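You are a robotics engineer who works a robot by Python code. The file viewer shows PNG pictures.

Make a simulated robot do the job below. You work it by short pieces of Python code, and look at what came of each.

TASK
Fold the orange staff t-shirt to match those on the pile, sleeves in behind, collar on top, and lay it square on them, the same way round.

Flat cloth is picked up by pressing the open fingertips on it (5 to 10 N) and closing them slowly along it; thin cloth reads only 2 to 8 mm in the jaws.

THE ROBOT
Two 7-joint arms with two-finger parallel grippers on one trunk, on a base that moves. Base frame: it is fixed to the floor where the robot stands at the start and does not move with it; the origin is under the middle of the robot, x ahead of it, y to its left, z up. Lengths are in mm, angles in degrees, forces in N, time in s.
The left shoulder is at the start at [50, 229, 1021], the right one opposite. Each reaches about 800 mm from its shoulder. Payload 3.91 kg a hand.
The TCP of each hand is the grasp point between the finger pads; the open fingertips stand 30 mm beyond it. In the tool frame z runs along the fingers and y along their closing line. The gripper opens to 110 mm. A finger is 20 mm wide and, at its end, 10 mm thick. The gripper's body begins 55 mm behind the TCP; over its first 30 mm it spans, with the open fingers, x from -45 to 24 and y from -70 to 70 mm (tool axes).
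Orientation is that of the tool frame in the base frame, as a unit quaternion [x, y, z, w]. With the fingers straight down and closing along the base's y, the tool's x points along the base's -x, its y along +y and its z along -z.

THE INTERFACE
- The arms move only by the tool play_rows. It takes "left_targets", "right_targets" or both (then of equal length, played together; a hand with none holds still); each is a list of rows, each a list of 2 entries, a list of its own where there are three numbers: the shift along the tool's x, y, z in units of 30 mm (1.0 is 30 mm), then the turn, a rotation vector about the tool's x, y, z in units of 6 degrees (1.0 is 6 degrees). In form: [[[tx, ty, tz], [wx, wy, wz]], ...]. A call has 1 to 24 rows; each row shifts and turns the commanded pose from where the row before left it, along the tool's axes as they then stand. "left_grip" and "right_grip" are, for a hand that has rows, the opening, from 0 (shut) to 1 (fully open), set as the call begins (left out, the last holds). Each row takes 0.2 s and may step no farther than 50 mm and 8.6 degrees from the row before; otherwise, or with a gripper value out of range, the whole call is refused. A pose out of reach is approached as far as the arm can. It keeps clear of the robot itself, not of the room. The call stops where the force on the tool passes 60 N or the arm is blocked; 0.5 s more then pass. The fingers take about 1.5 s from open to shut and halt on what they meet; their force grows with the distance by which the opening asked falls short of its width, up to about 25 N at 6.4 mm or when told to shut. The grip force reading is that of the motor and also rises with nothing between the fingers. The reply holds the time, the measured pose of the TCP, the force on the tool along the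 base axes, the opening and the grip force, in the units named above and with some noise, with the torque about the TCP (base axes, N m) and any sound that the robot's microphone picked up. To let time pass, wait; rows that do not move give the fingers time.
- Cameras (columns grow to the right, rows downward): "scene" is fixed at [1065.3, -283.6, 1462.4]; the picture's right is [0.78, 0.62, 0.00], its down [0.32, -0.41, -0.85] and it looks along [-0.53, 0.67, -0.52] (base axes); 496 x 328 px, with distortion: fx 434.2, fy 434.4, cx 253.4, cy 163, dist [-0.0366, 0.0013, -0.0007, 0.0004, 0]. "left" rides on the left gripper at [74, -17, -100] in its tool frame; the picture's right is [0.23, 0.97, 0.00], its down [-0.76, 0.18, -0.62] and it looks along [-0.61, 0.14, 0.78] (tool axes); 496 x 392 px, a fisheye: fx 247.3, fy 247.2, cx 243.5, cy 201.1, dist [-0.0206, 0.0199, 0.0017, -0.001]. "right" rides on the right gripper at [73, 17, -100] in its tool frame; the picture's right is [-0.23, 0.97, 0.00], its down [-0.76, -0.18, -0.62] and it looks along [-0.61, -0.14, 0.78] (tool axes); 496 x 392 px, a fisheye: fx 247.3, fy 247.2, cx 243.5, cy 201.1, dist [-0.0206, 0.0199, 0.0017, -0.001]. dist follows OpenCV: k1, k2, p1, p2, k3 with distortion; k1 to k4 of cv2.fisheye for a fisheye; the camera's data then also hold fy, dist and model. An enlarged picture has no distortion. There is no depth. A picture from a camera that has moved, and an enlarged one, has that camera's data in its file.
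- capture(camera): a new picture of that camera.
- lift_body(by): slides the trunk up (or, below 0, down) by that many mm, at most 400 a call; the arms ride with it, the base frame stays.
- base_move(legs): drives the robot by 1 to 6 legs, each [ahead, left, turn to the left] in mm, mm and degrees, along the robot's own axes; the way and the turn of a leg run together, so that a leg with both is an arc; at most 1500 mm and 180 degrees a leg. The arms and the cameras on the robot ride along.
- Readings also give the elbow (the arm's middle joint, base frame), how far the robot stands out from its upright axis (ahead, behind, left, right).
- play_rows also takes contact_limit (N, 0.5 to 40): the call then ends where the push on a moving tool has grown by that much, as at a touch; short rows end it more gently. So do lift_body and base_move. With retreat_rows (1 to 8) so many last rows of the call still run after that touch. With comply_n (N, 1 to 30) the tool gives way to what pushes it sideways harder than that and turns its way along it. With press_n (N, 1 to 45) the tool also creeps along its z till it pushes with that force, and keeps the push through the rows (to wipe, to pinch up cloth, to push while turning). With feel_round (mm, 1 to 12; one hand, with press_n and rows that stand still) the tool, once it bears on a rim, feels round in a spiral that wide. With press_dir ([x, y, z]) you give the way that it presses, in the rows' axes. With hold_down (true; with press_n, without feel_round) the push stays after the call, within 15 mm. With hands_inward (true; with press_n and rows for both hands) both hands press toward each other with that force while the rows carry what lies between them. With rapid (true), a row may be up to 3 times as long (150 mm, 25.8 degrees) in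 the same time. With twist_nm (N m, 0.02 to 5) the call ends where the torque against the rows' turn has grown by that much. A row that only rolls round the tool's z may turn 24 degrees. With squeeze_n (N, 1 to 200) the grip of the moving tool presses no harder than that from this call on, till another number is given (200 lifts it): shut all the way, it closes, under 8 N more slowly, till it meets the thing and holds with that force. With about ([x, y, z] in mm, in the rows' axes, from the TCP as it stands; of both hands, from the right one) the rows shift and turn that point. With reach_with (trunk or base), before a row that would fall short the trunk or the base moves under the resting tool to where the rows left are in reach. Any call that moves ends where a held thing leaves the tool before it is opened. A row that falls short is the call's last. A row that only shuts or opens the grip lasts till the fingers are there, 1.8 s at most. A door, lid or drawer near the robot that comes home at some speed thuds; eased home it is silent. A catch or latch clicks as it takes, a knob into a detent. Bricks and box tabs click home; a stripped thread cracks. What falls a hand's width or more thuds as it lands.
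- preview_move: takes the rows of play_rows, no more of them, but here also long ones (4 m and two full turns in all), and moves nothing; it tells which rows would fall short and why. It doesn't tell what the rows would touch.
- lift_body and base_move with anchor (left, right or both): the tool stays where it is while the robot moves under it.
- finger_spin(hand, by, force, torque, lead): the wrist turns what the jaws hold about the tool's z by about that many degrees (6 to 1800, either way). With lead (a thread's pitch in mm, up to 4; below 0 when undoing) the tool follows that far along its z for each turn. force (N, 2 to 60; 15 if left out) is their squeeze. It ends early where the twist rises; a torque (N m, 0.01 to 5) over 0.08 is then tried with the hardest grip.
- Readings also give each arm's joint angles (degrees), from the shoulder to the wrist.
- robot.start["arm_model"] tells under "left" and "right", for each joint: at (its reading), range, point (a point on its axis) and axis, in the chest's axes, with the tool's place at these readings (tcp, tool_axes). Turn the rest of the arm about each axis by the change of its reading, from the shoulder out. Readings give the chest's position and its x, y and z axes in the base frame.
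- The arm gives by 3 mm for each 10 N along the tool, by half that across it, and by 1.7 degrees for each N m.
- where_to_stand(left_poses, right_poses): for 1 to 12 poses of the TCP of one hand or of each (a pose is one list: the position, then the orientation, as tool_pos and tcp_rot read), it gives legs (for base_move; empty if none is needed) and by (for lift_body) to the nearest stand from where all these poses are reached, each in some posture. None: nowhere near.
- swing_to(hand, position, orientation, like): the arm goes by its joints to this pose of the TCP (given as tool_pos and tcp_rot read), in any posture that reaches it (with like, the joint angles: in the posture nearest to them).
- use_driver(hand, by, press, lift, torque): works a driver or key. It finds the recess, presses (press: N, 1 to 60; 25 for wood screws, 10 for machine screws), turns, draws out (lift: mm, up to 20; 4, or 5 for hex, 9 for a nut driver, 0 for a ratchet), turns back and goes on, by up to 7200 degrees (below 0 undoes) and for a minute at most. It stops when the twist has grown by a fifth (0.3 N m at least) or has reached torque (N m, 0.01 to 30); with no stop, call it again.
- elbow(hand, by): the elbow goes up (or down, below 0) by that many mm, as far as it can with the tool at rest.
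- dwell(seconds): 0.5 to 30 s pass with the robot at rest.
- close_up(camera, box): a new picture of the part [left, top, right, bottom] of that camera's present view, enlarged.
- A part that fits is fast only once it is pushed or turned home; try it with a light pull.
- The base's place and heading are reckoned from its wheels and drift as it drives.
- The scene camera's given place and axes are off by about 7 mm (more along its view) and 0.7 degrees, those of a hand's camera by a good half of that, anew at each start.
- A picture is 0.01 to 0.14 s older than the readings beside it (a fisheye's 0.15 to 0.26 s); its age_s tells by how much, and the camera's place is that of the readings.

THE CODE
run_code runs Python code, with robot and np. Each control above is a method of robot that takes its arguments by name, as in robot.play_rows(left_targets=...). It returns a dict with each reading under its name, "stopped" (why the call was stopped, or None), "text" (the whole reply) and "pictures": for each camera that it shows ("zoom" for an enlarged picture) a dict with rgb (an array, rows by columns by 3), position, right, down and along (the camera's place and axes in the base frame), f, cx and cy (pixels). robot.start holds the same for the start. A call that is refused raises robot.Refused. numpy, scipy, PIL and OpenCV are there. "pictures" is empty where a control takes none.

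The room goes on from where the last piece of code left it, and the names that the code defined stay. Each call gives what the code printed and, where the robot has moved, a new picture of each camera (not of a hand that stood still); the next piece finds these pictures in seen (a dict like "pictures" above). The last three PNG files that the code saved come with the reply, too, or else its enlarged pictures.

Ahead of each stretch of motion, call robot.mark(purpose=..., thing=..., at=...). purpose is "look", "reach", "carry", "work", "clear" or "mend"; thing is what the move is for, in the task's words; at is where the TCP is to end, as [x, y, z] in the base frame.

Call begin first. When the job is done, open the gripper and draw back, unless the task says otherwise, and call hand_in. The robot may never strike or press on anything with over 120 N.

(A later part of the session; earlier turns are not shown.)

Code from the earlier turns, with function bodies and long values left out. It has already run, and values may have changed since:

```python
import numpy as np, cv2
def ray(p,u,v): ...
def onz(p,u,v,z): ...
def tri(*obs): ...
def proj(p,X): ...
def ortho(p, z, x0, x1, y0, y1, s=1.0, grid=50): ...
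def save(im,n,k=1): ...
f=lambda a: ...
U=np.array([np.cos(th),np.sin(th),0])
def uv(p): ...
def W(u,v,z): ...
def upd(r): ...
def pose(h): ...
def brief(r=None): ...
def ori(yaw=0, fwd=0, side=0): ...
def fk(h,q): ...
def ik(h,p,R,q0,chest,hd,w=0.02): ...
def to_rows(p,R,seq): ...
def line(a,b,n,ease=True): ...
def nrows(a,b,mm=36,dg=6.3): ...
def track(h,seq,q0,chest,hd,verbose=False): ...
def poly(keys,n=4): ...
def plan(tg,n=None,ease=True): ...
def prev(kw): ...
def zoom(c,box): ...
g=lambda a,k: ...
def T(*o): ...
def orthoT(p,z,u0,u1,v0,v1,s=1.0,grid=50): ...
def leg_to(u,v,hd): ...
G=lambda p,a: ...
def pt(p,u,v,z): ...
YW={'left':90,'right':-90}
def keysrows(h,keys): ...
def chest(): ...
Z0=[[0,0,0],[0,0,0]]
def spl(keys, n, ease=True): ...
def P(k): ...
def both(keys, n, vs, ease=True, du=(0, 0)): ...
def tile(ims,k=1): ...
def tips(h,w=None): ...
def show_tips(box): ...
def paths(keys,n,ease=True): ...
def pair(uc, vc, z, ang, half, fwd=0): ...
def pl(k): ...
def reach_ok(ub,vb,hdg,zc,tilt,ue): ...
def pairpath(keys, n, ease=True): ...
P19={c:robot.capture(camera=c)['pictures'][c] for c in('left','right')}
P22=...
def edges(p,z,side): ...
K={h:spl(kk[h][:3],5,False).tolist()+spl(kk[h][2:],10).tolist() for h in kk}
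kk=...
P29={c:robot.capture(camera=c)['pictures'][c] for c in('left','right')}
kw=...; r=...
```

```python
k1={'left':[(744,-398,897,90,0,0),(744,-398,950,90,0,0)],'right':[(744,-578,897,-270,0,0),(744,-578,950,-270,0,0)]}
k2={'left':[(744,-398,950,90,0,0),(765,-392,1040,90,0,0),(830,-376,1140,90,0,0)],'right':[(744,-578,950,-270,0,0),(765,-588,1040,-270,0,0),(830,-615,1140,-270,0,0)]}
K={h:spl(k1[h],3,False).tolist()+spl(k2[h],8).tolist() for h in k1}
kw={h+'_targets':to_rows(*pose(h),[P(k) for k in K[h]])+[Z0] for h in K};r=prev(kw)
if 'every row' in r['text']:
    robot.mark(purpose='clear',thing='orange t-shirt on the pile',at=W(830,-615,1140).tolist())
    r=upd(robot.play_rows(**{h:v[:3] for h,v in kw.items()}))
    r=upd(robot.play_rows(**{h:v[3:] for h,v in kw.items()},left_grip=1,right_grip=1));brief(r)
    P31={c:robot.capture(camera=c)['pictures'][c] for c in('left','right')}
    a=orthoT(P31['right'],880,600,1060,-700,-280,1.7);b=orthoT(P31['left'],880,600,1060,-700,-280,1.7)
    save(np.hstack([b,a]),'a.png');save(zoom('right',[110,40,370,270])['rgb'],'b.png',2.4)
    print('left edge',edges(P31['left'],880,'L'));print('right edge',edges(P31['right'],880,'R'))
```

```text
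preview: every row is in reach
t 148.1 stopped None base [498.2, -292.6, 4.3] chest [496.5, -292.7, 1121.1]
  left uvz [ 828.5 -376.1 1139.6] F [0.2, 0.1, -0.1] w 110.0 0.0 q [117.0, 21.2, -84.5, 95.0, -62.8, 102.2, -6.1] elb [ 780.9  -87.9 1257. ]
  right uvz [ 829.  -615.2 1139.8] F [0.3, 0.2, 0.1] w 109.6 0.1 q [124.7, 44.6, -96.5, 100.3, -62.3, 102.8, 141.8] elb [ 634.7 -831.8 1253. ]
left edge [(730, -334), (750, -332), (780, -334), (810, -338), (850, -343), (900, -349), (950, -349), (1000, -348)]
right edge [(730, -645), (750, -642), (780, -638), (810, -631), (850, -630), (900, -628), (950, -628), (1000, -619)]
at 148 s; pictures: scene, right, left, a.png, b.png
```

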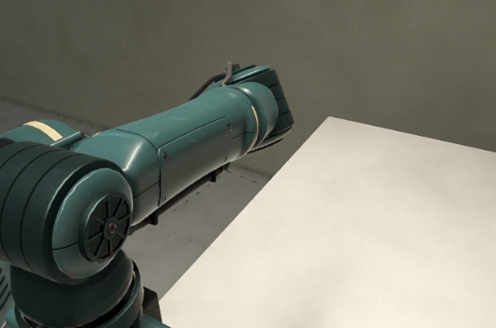

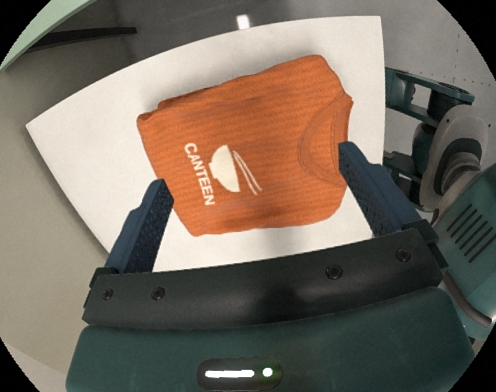

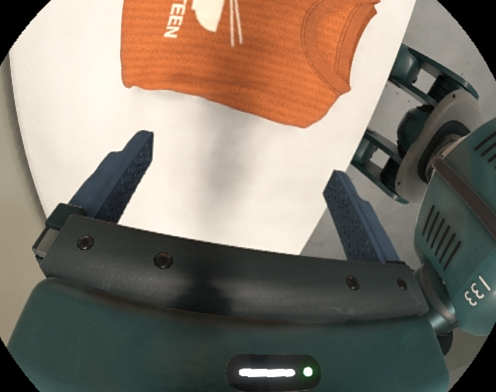

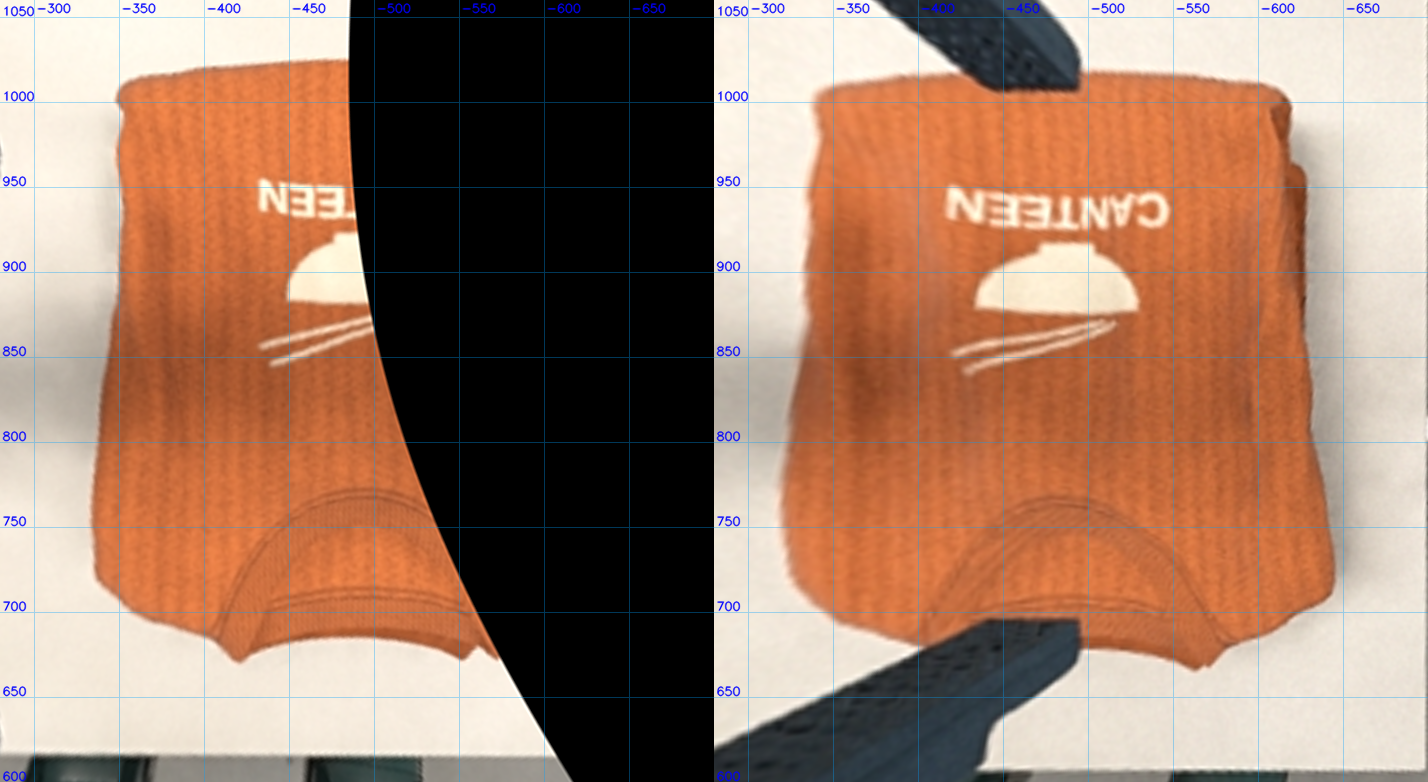

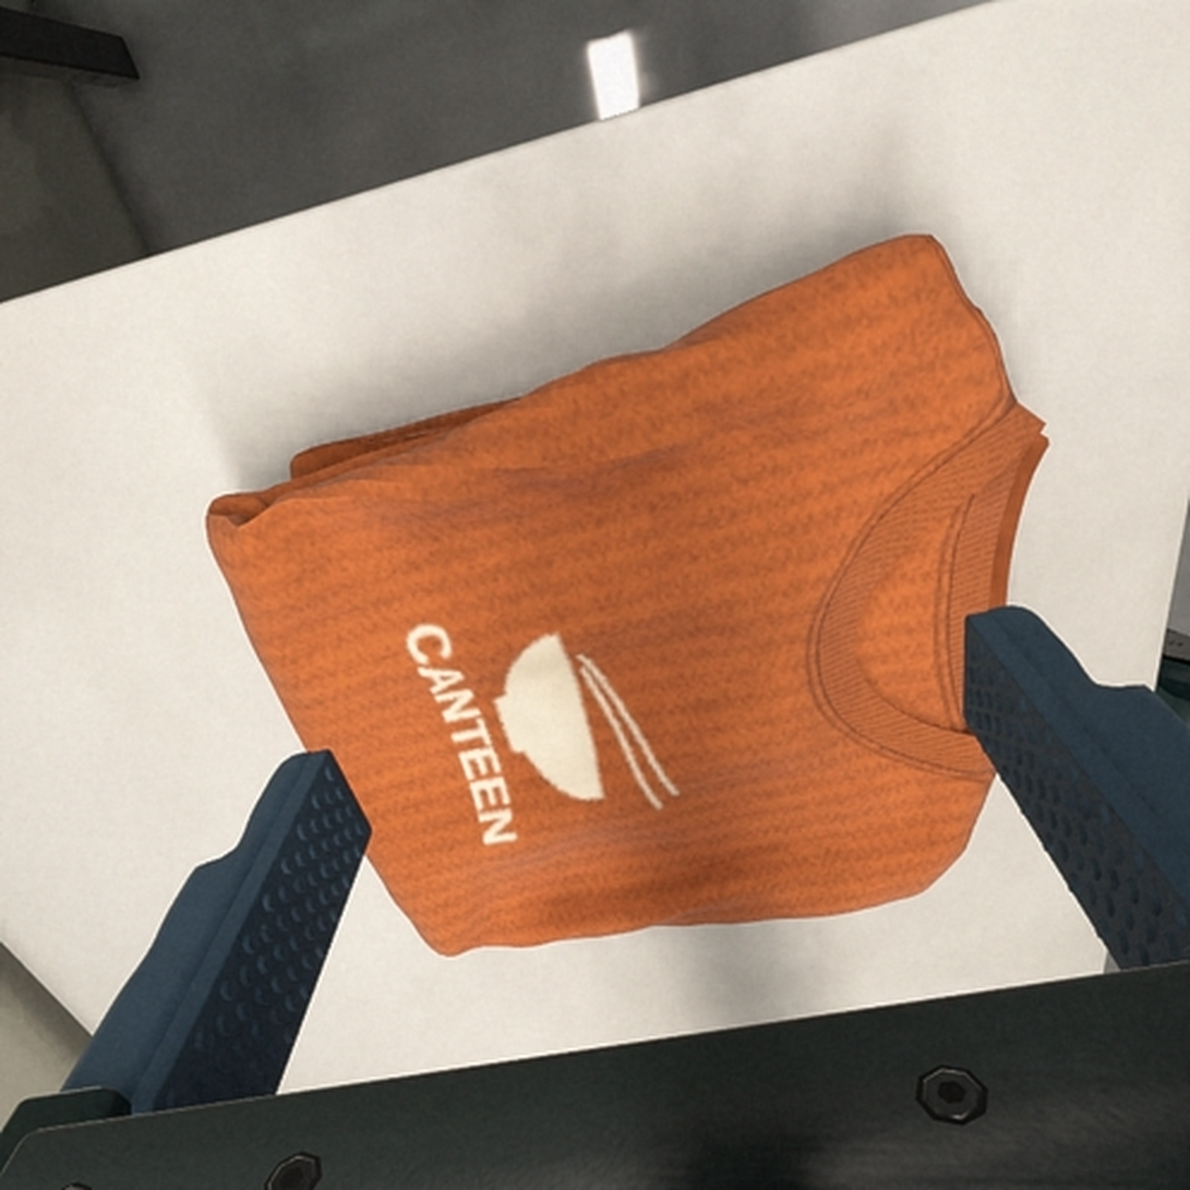

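```python
kk={'left':[(828.5,-376,1139.6,90,0,0),(795,-325,1020,90,0,0),(770,-305,935,90,0,0),(768,-309,899,90,0,0)],
    'right':[(829,-615,1140,-270,0,0),(795,-658,1020,-270,0,0),(768,-676,935,-270,0,0),(766,-672,899,-270,0,0)]}
kw=paths(kk,10);r=prev(kw)
if 'every row' in r['text']:
    robot.mark(purpose='mend',thing='orange t-shirt, shoulders that spread again',at=W(766,-620,896).tolist())
    r=upd(robot.play_rows(**kw,left_grip=0.5,right_grip=0.5));brief(r)
    kk={'left':[(768,-309,899,90,0,0),(768,-354,896,90,0,0)],'right':[(766,-672,899,-270,0,0),(766,-620,896,-270,0,0)]}
    kw=paths(kk,9,ease=False)
    r=upd(robot.play_rows(**kw,contact_limit=4));brief(r)
    P32={c:robot.capture(camera=c)['pictures'][c] for c in('left','right')}
    save(tile([P32['left']['rgb'],P32['right']['rgb']]),'a.png',1.5)
    k1={'left':[(768,-354,896,90,0,0),(768,-315,897,90,0,0)],'right':[(766,-620,896,-270,0,0),(766,-664,897,-270,0,0)]}
    k2={'left':[(768,-315,897,90,0,0),(772,-305,935,90,0,0),(795,-325,1030,90,0,0),(825,-365,1150,90,0,0)],'right':[(766,-664,897,-270,0,0),(770,-675,935,-270,0,0),(795,-655,1030,-270,0,0),(825,-620,1150,-270,0,0)]}
    K={h:spl(k1[h],5,False).tolist()+spl(k2[h],10).tolist() for h in k1}
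    kw={h+'_targets':to_rows(*pose(h),[P(k) for k in K[h]])+[Z0] for h in K};r=prev(kw)
    if 'every row' in r['text']:
        robot.mark(purpose='clear',thing='orange t-shirt on the pile',at=W(825,-620,1150).tolist())
        r=upd(robot.play_rows(**{h:v[:8] for h,v in kw.items()}))
        r=upd(robot.play_rows(**{h:v[8:] for h,v in kw.items()},left_grip=1,right_grip=1));brief(r)
        P33={c:robot.capture(camera=c)['pictures'][c] for c in('left','right')}
        a=orthoT(P33['right'],880,600,1060,-700,-280,1.7);b=orthoT(P33['left'],880,600,1060,-700,-280,1.7)
        save(np.hstack([b,a]),'c.png');save(zoom('right',[110,40,370,270])['rgb'],'b.png',2.4)
        print('left edge',edges(P33['left'],880,'L'));print('right edge',edges(P33['right'],880,'R'))
```

```text
preview: every row is in reach
t 150.6 stopped None base [498.2, -292.6, 4.4] chest [496.6, -292.7, 1121.6]
  left uvz [ 768.5 -309.   898.7] F [0.1, 0.1, 0.0] w 55.4 0.1 q [95.9, 36.2, -103.1, 127.9, -92.1, 79.7, 7.8] elb [ 786.   -14.8 1144.2]
  right uvz [ 765.1 -673.1  898.5] F [-0.1, 0.0, 0.2] w 55.0 0.0 q [103.1, 65.7, -112.0, 126.1, -91.4, 79.0, 143.4] elb [ 575.8 -897.5 1146.9]
t 153.2 stopped None base [498.2, -292.6, 4.4] chest [496.5, -292.7, 1121.8]
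  left uvz [ 767.4 -353.9  896.9] F [0.0, 1.2, 1.2] w 55.4 0.1 q [94.6, 27.0, -101.6, 122.5, -91.6, 80.0, 11.2] elb [ 805.   -60.6 1141. ]
  right uvz [ 766.9 -619.7  897.1] F [0.1, -0.9, 0.5] w 55.0 0.0 q [102.2, 56.1, -111.3, 127.4, -91.4, 77.0, 154.5] elb [ 621.6 -874.3 1154.9]
preview: every row is in reach
t 157.3 stopped None base [498.2, -292.6, 4.4] chest [496.4, -292.7, 1121.9]
  left uvz [ 825.1 -363.9 1149.5] F [0.3, 0.3, 0.2] w 110.0 0.1 q [117.9, 23.4, -83.7, 96.5, -61.9, 103.0, -6.3] elb [ 777.1  -76.2 1260.8]
  right uvz [ 825.9 -619.9 1149.6] F [-0.3, 0.1, 0.3] w 110.0 0.0 q [124.7, 44.9, -95.1, 99.6, -62.0, 105.0, 141.6] elb [ 633.  -833.8 1254. ]
left edge [(730, -342), (750, -344), (780, -343), (810, -346), (850, -346), (900, -348), (950, -349), (1000, -348)]
right edge [(730, -627), (750, -625), (780, -625), (810, -625), (850, -627), (900, -628), (950, -628), (1000, -619)]
at 157 s; pictures: scene, right, left, a.png, c.png, b.png
```

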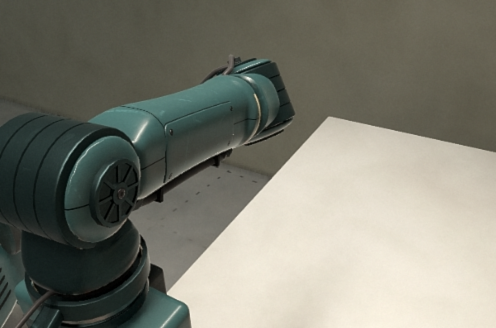

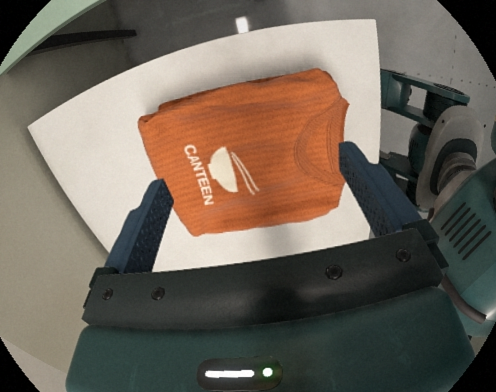

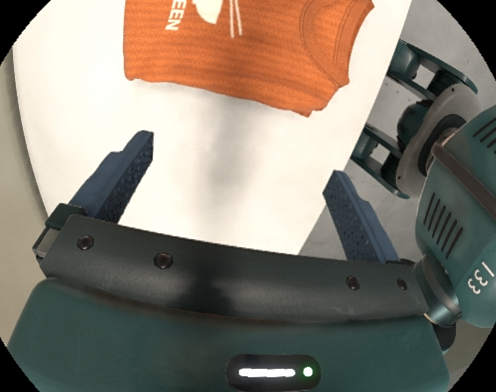

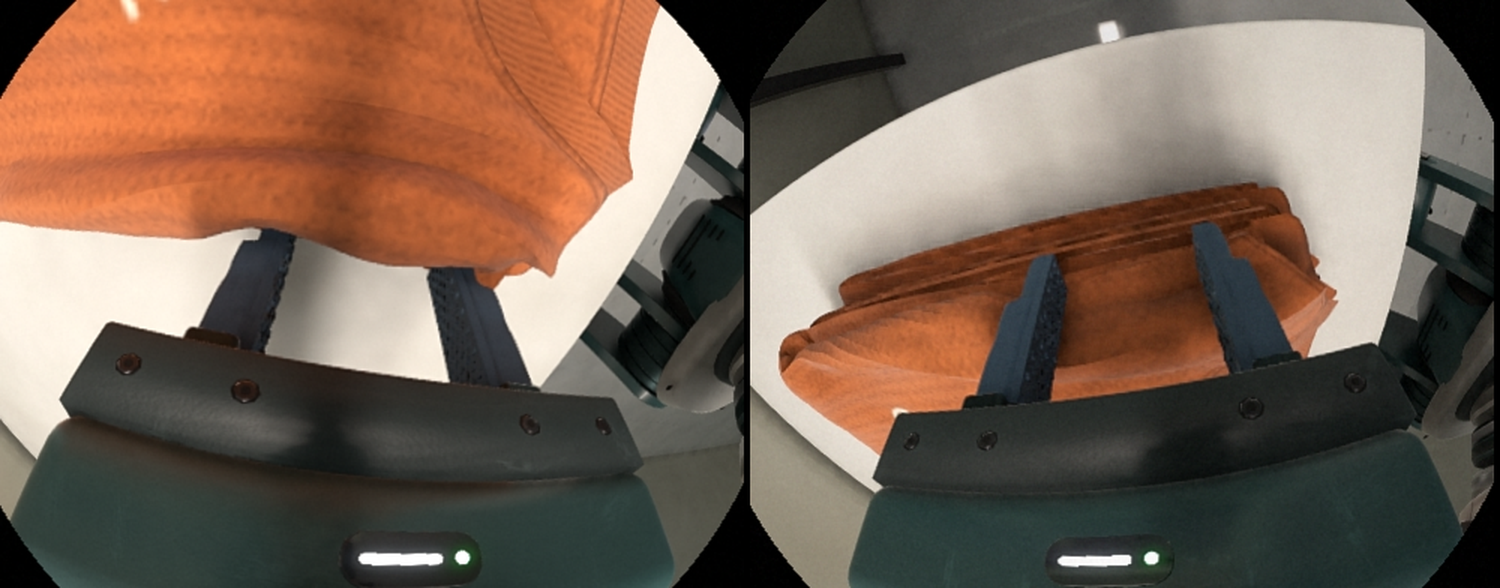

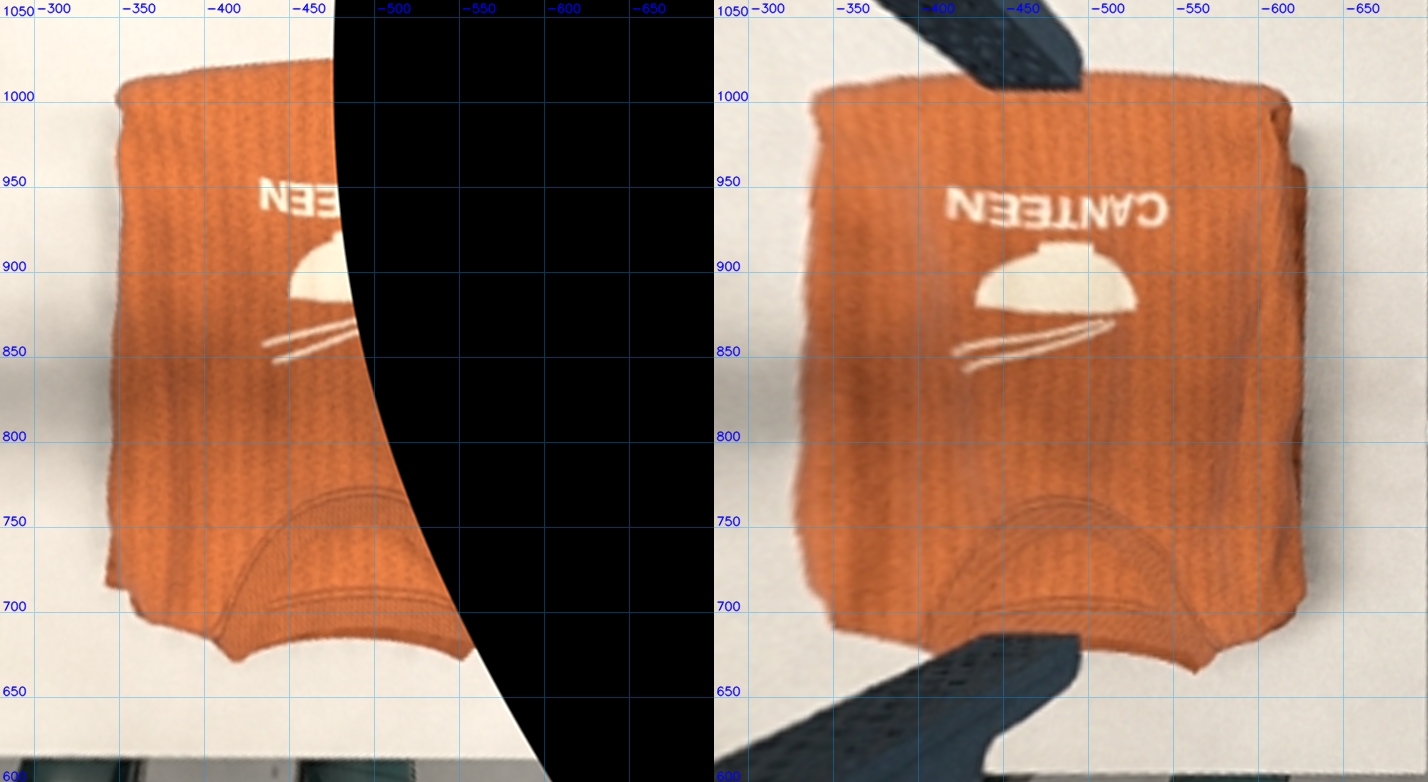

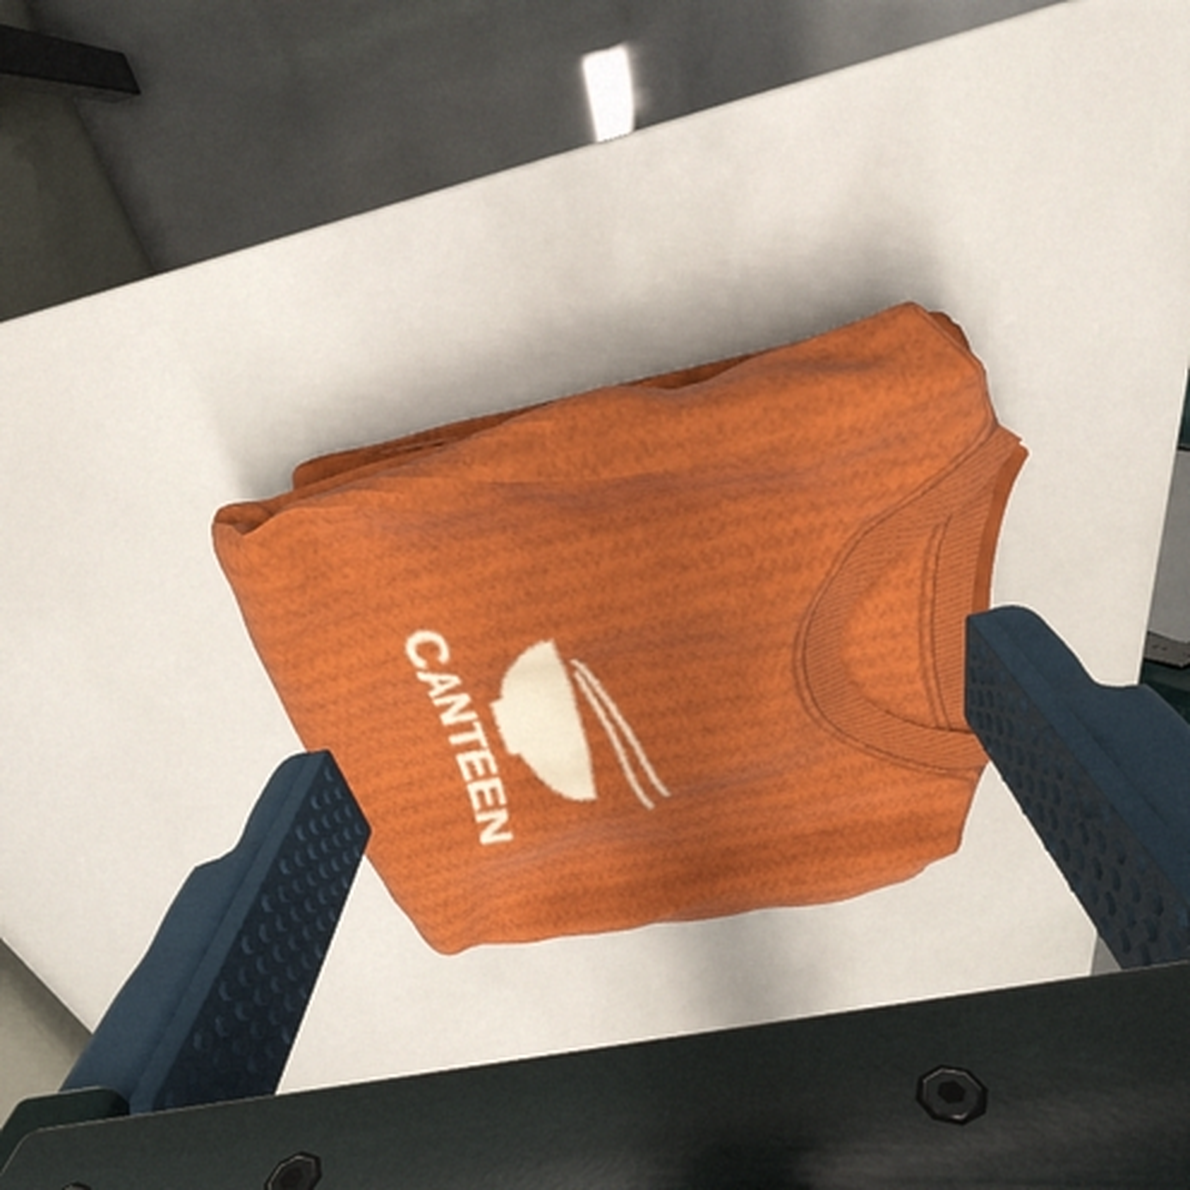

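```python
r=upd(robot.dwell(seconds=3))
P34={c:robot.capture(camera=c)['pictures'][c] for c in('left','right')}
print('left edge',edges(P34['left'],880,'L'));print('right edge',edges(P34['right'],880,'R'))
print('pile right edge on the table, before/after',uv(onz(P22['right'],191,105,805)),uv(onz(P34['right'],161,104,805)))
save(zoom('right',[110,40,370,270])['rgb'],'b.png',2)
```

```text
left edge [(730, -342), (750, -344), (780, -343), (810, -346), (850, -346), (900, -348), (950, -349), (1000, -348)]
right edge [(730, -626), (750, -625), (780, -625), (810, -625), (850, -627), (900, -628), (950, -628), (1000, -619)]
pile right edge on the table, before/after [ 990.  -587.5  805. ] [ 985.4 -614.   805. ]
at 160 s; pictures: scene, b.png
```

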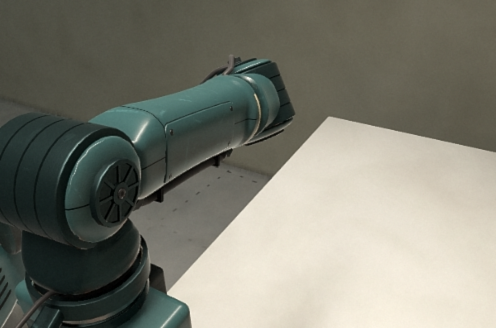

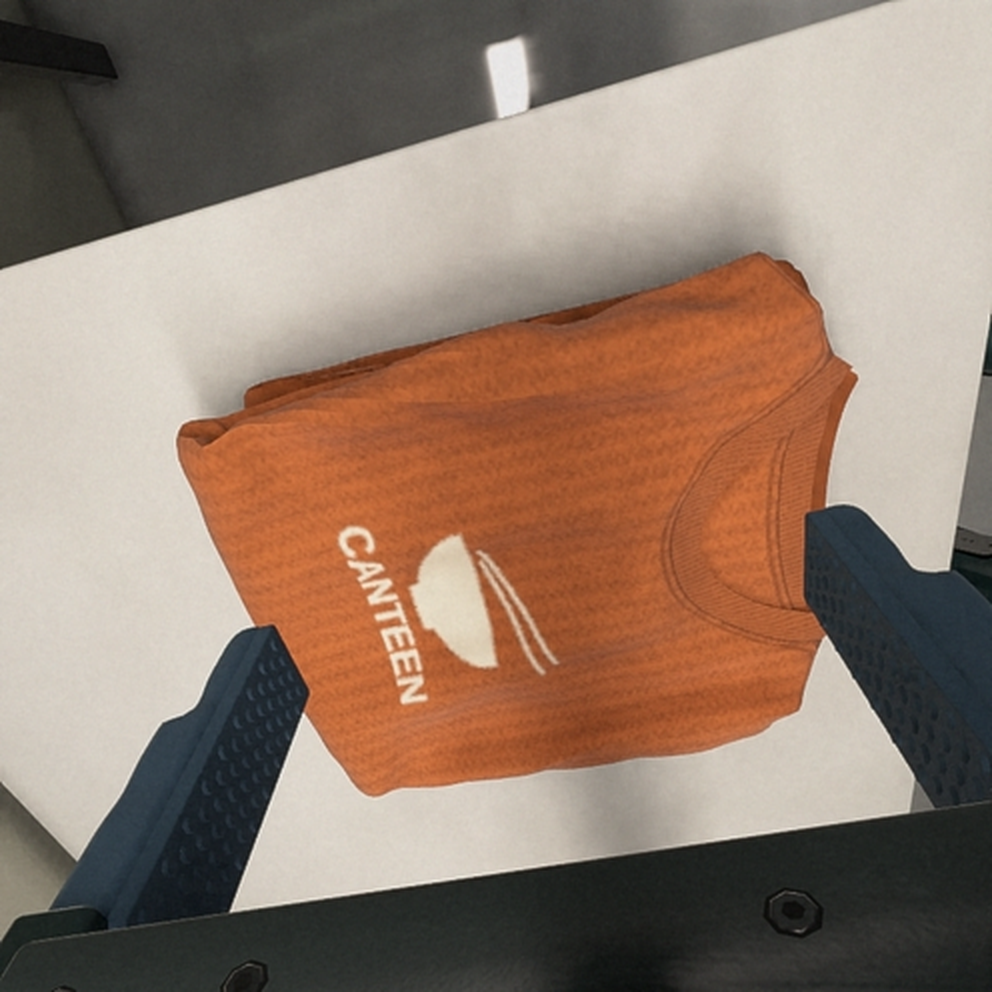

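```python
save(tile([orthoT(p['right'],808,900,1080,-680,-540,4,20) for p in(P19,P22,P34)]),'a.png')
```

```text
at 160 s; pictures: a.png
```

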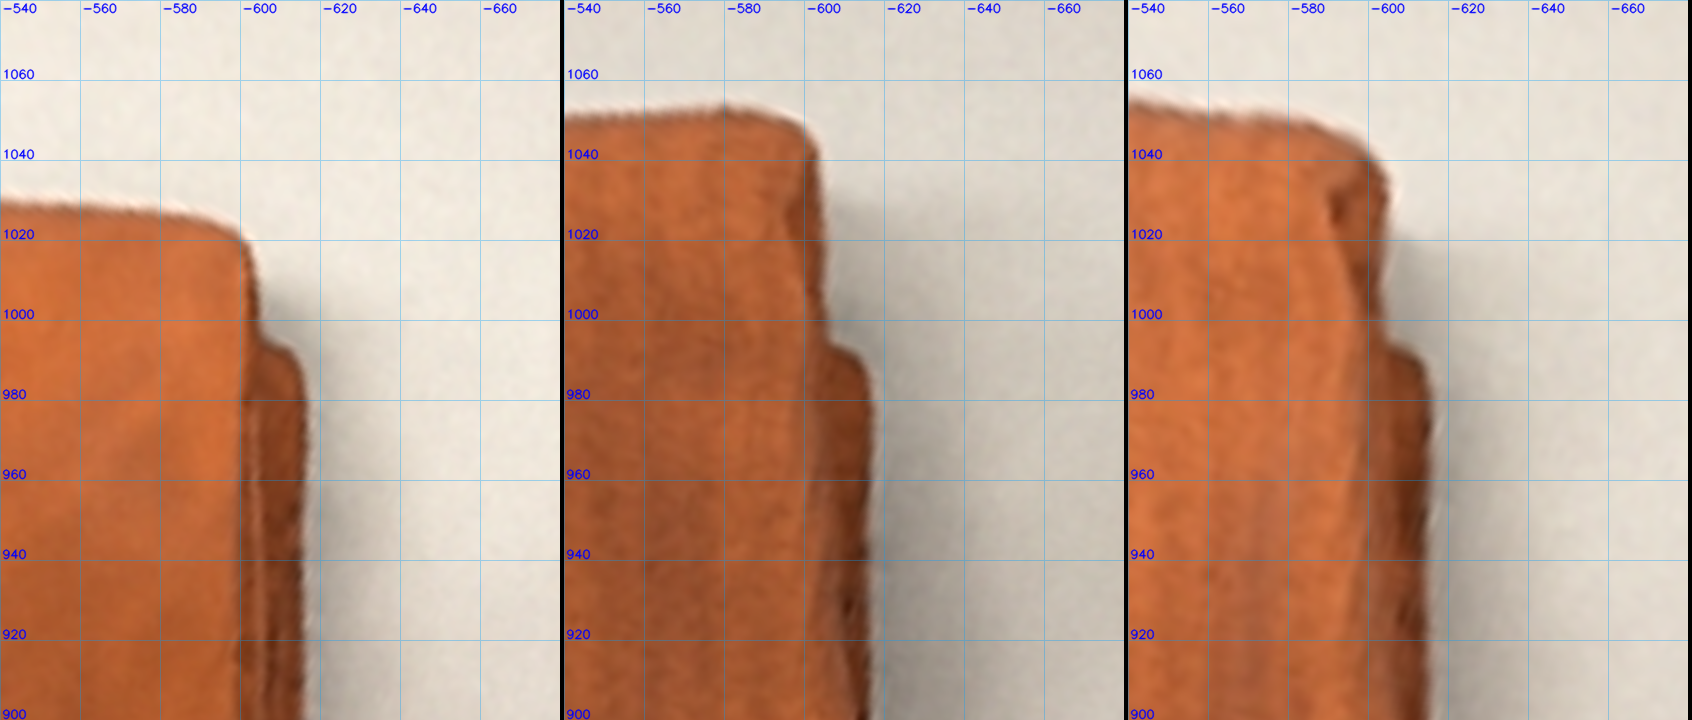

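Request:
hand_in()

```text
Handed in.
```

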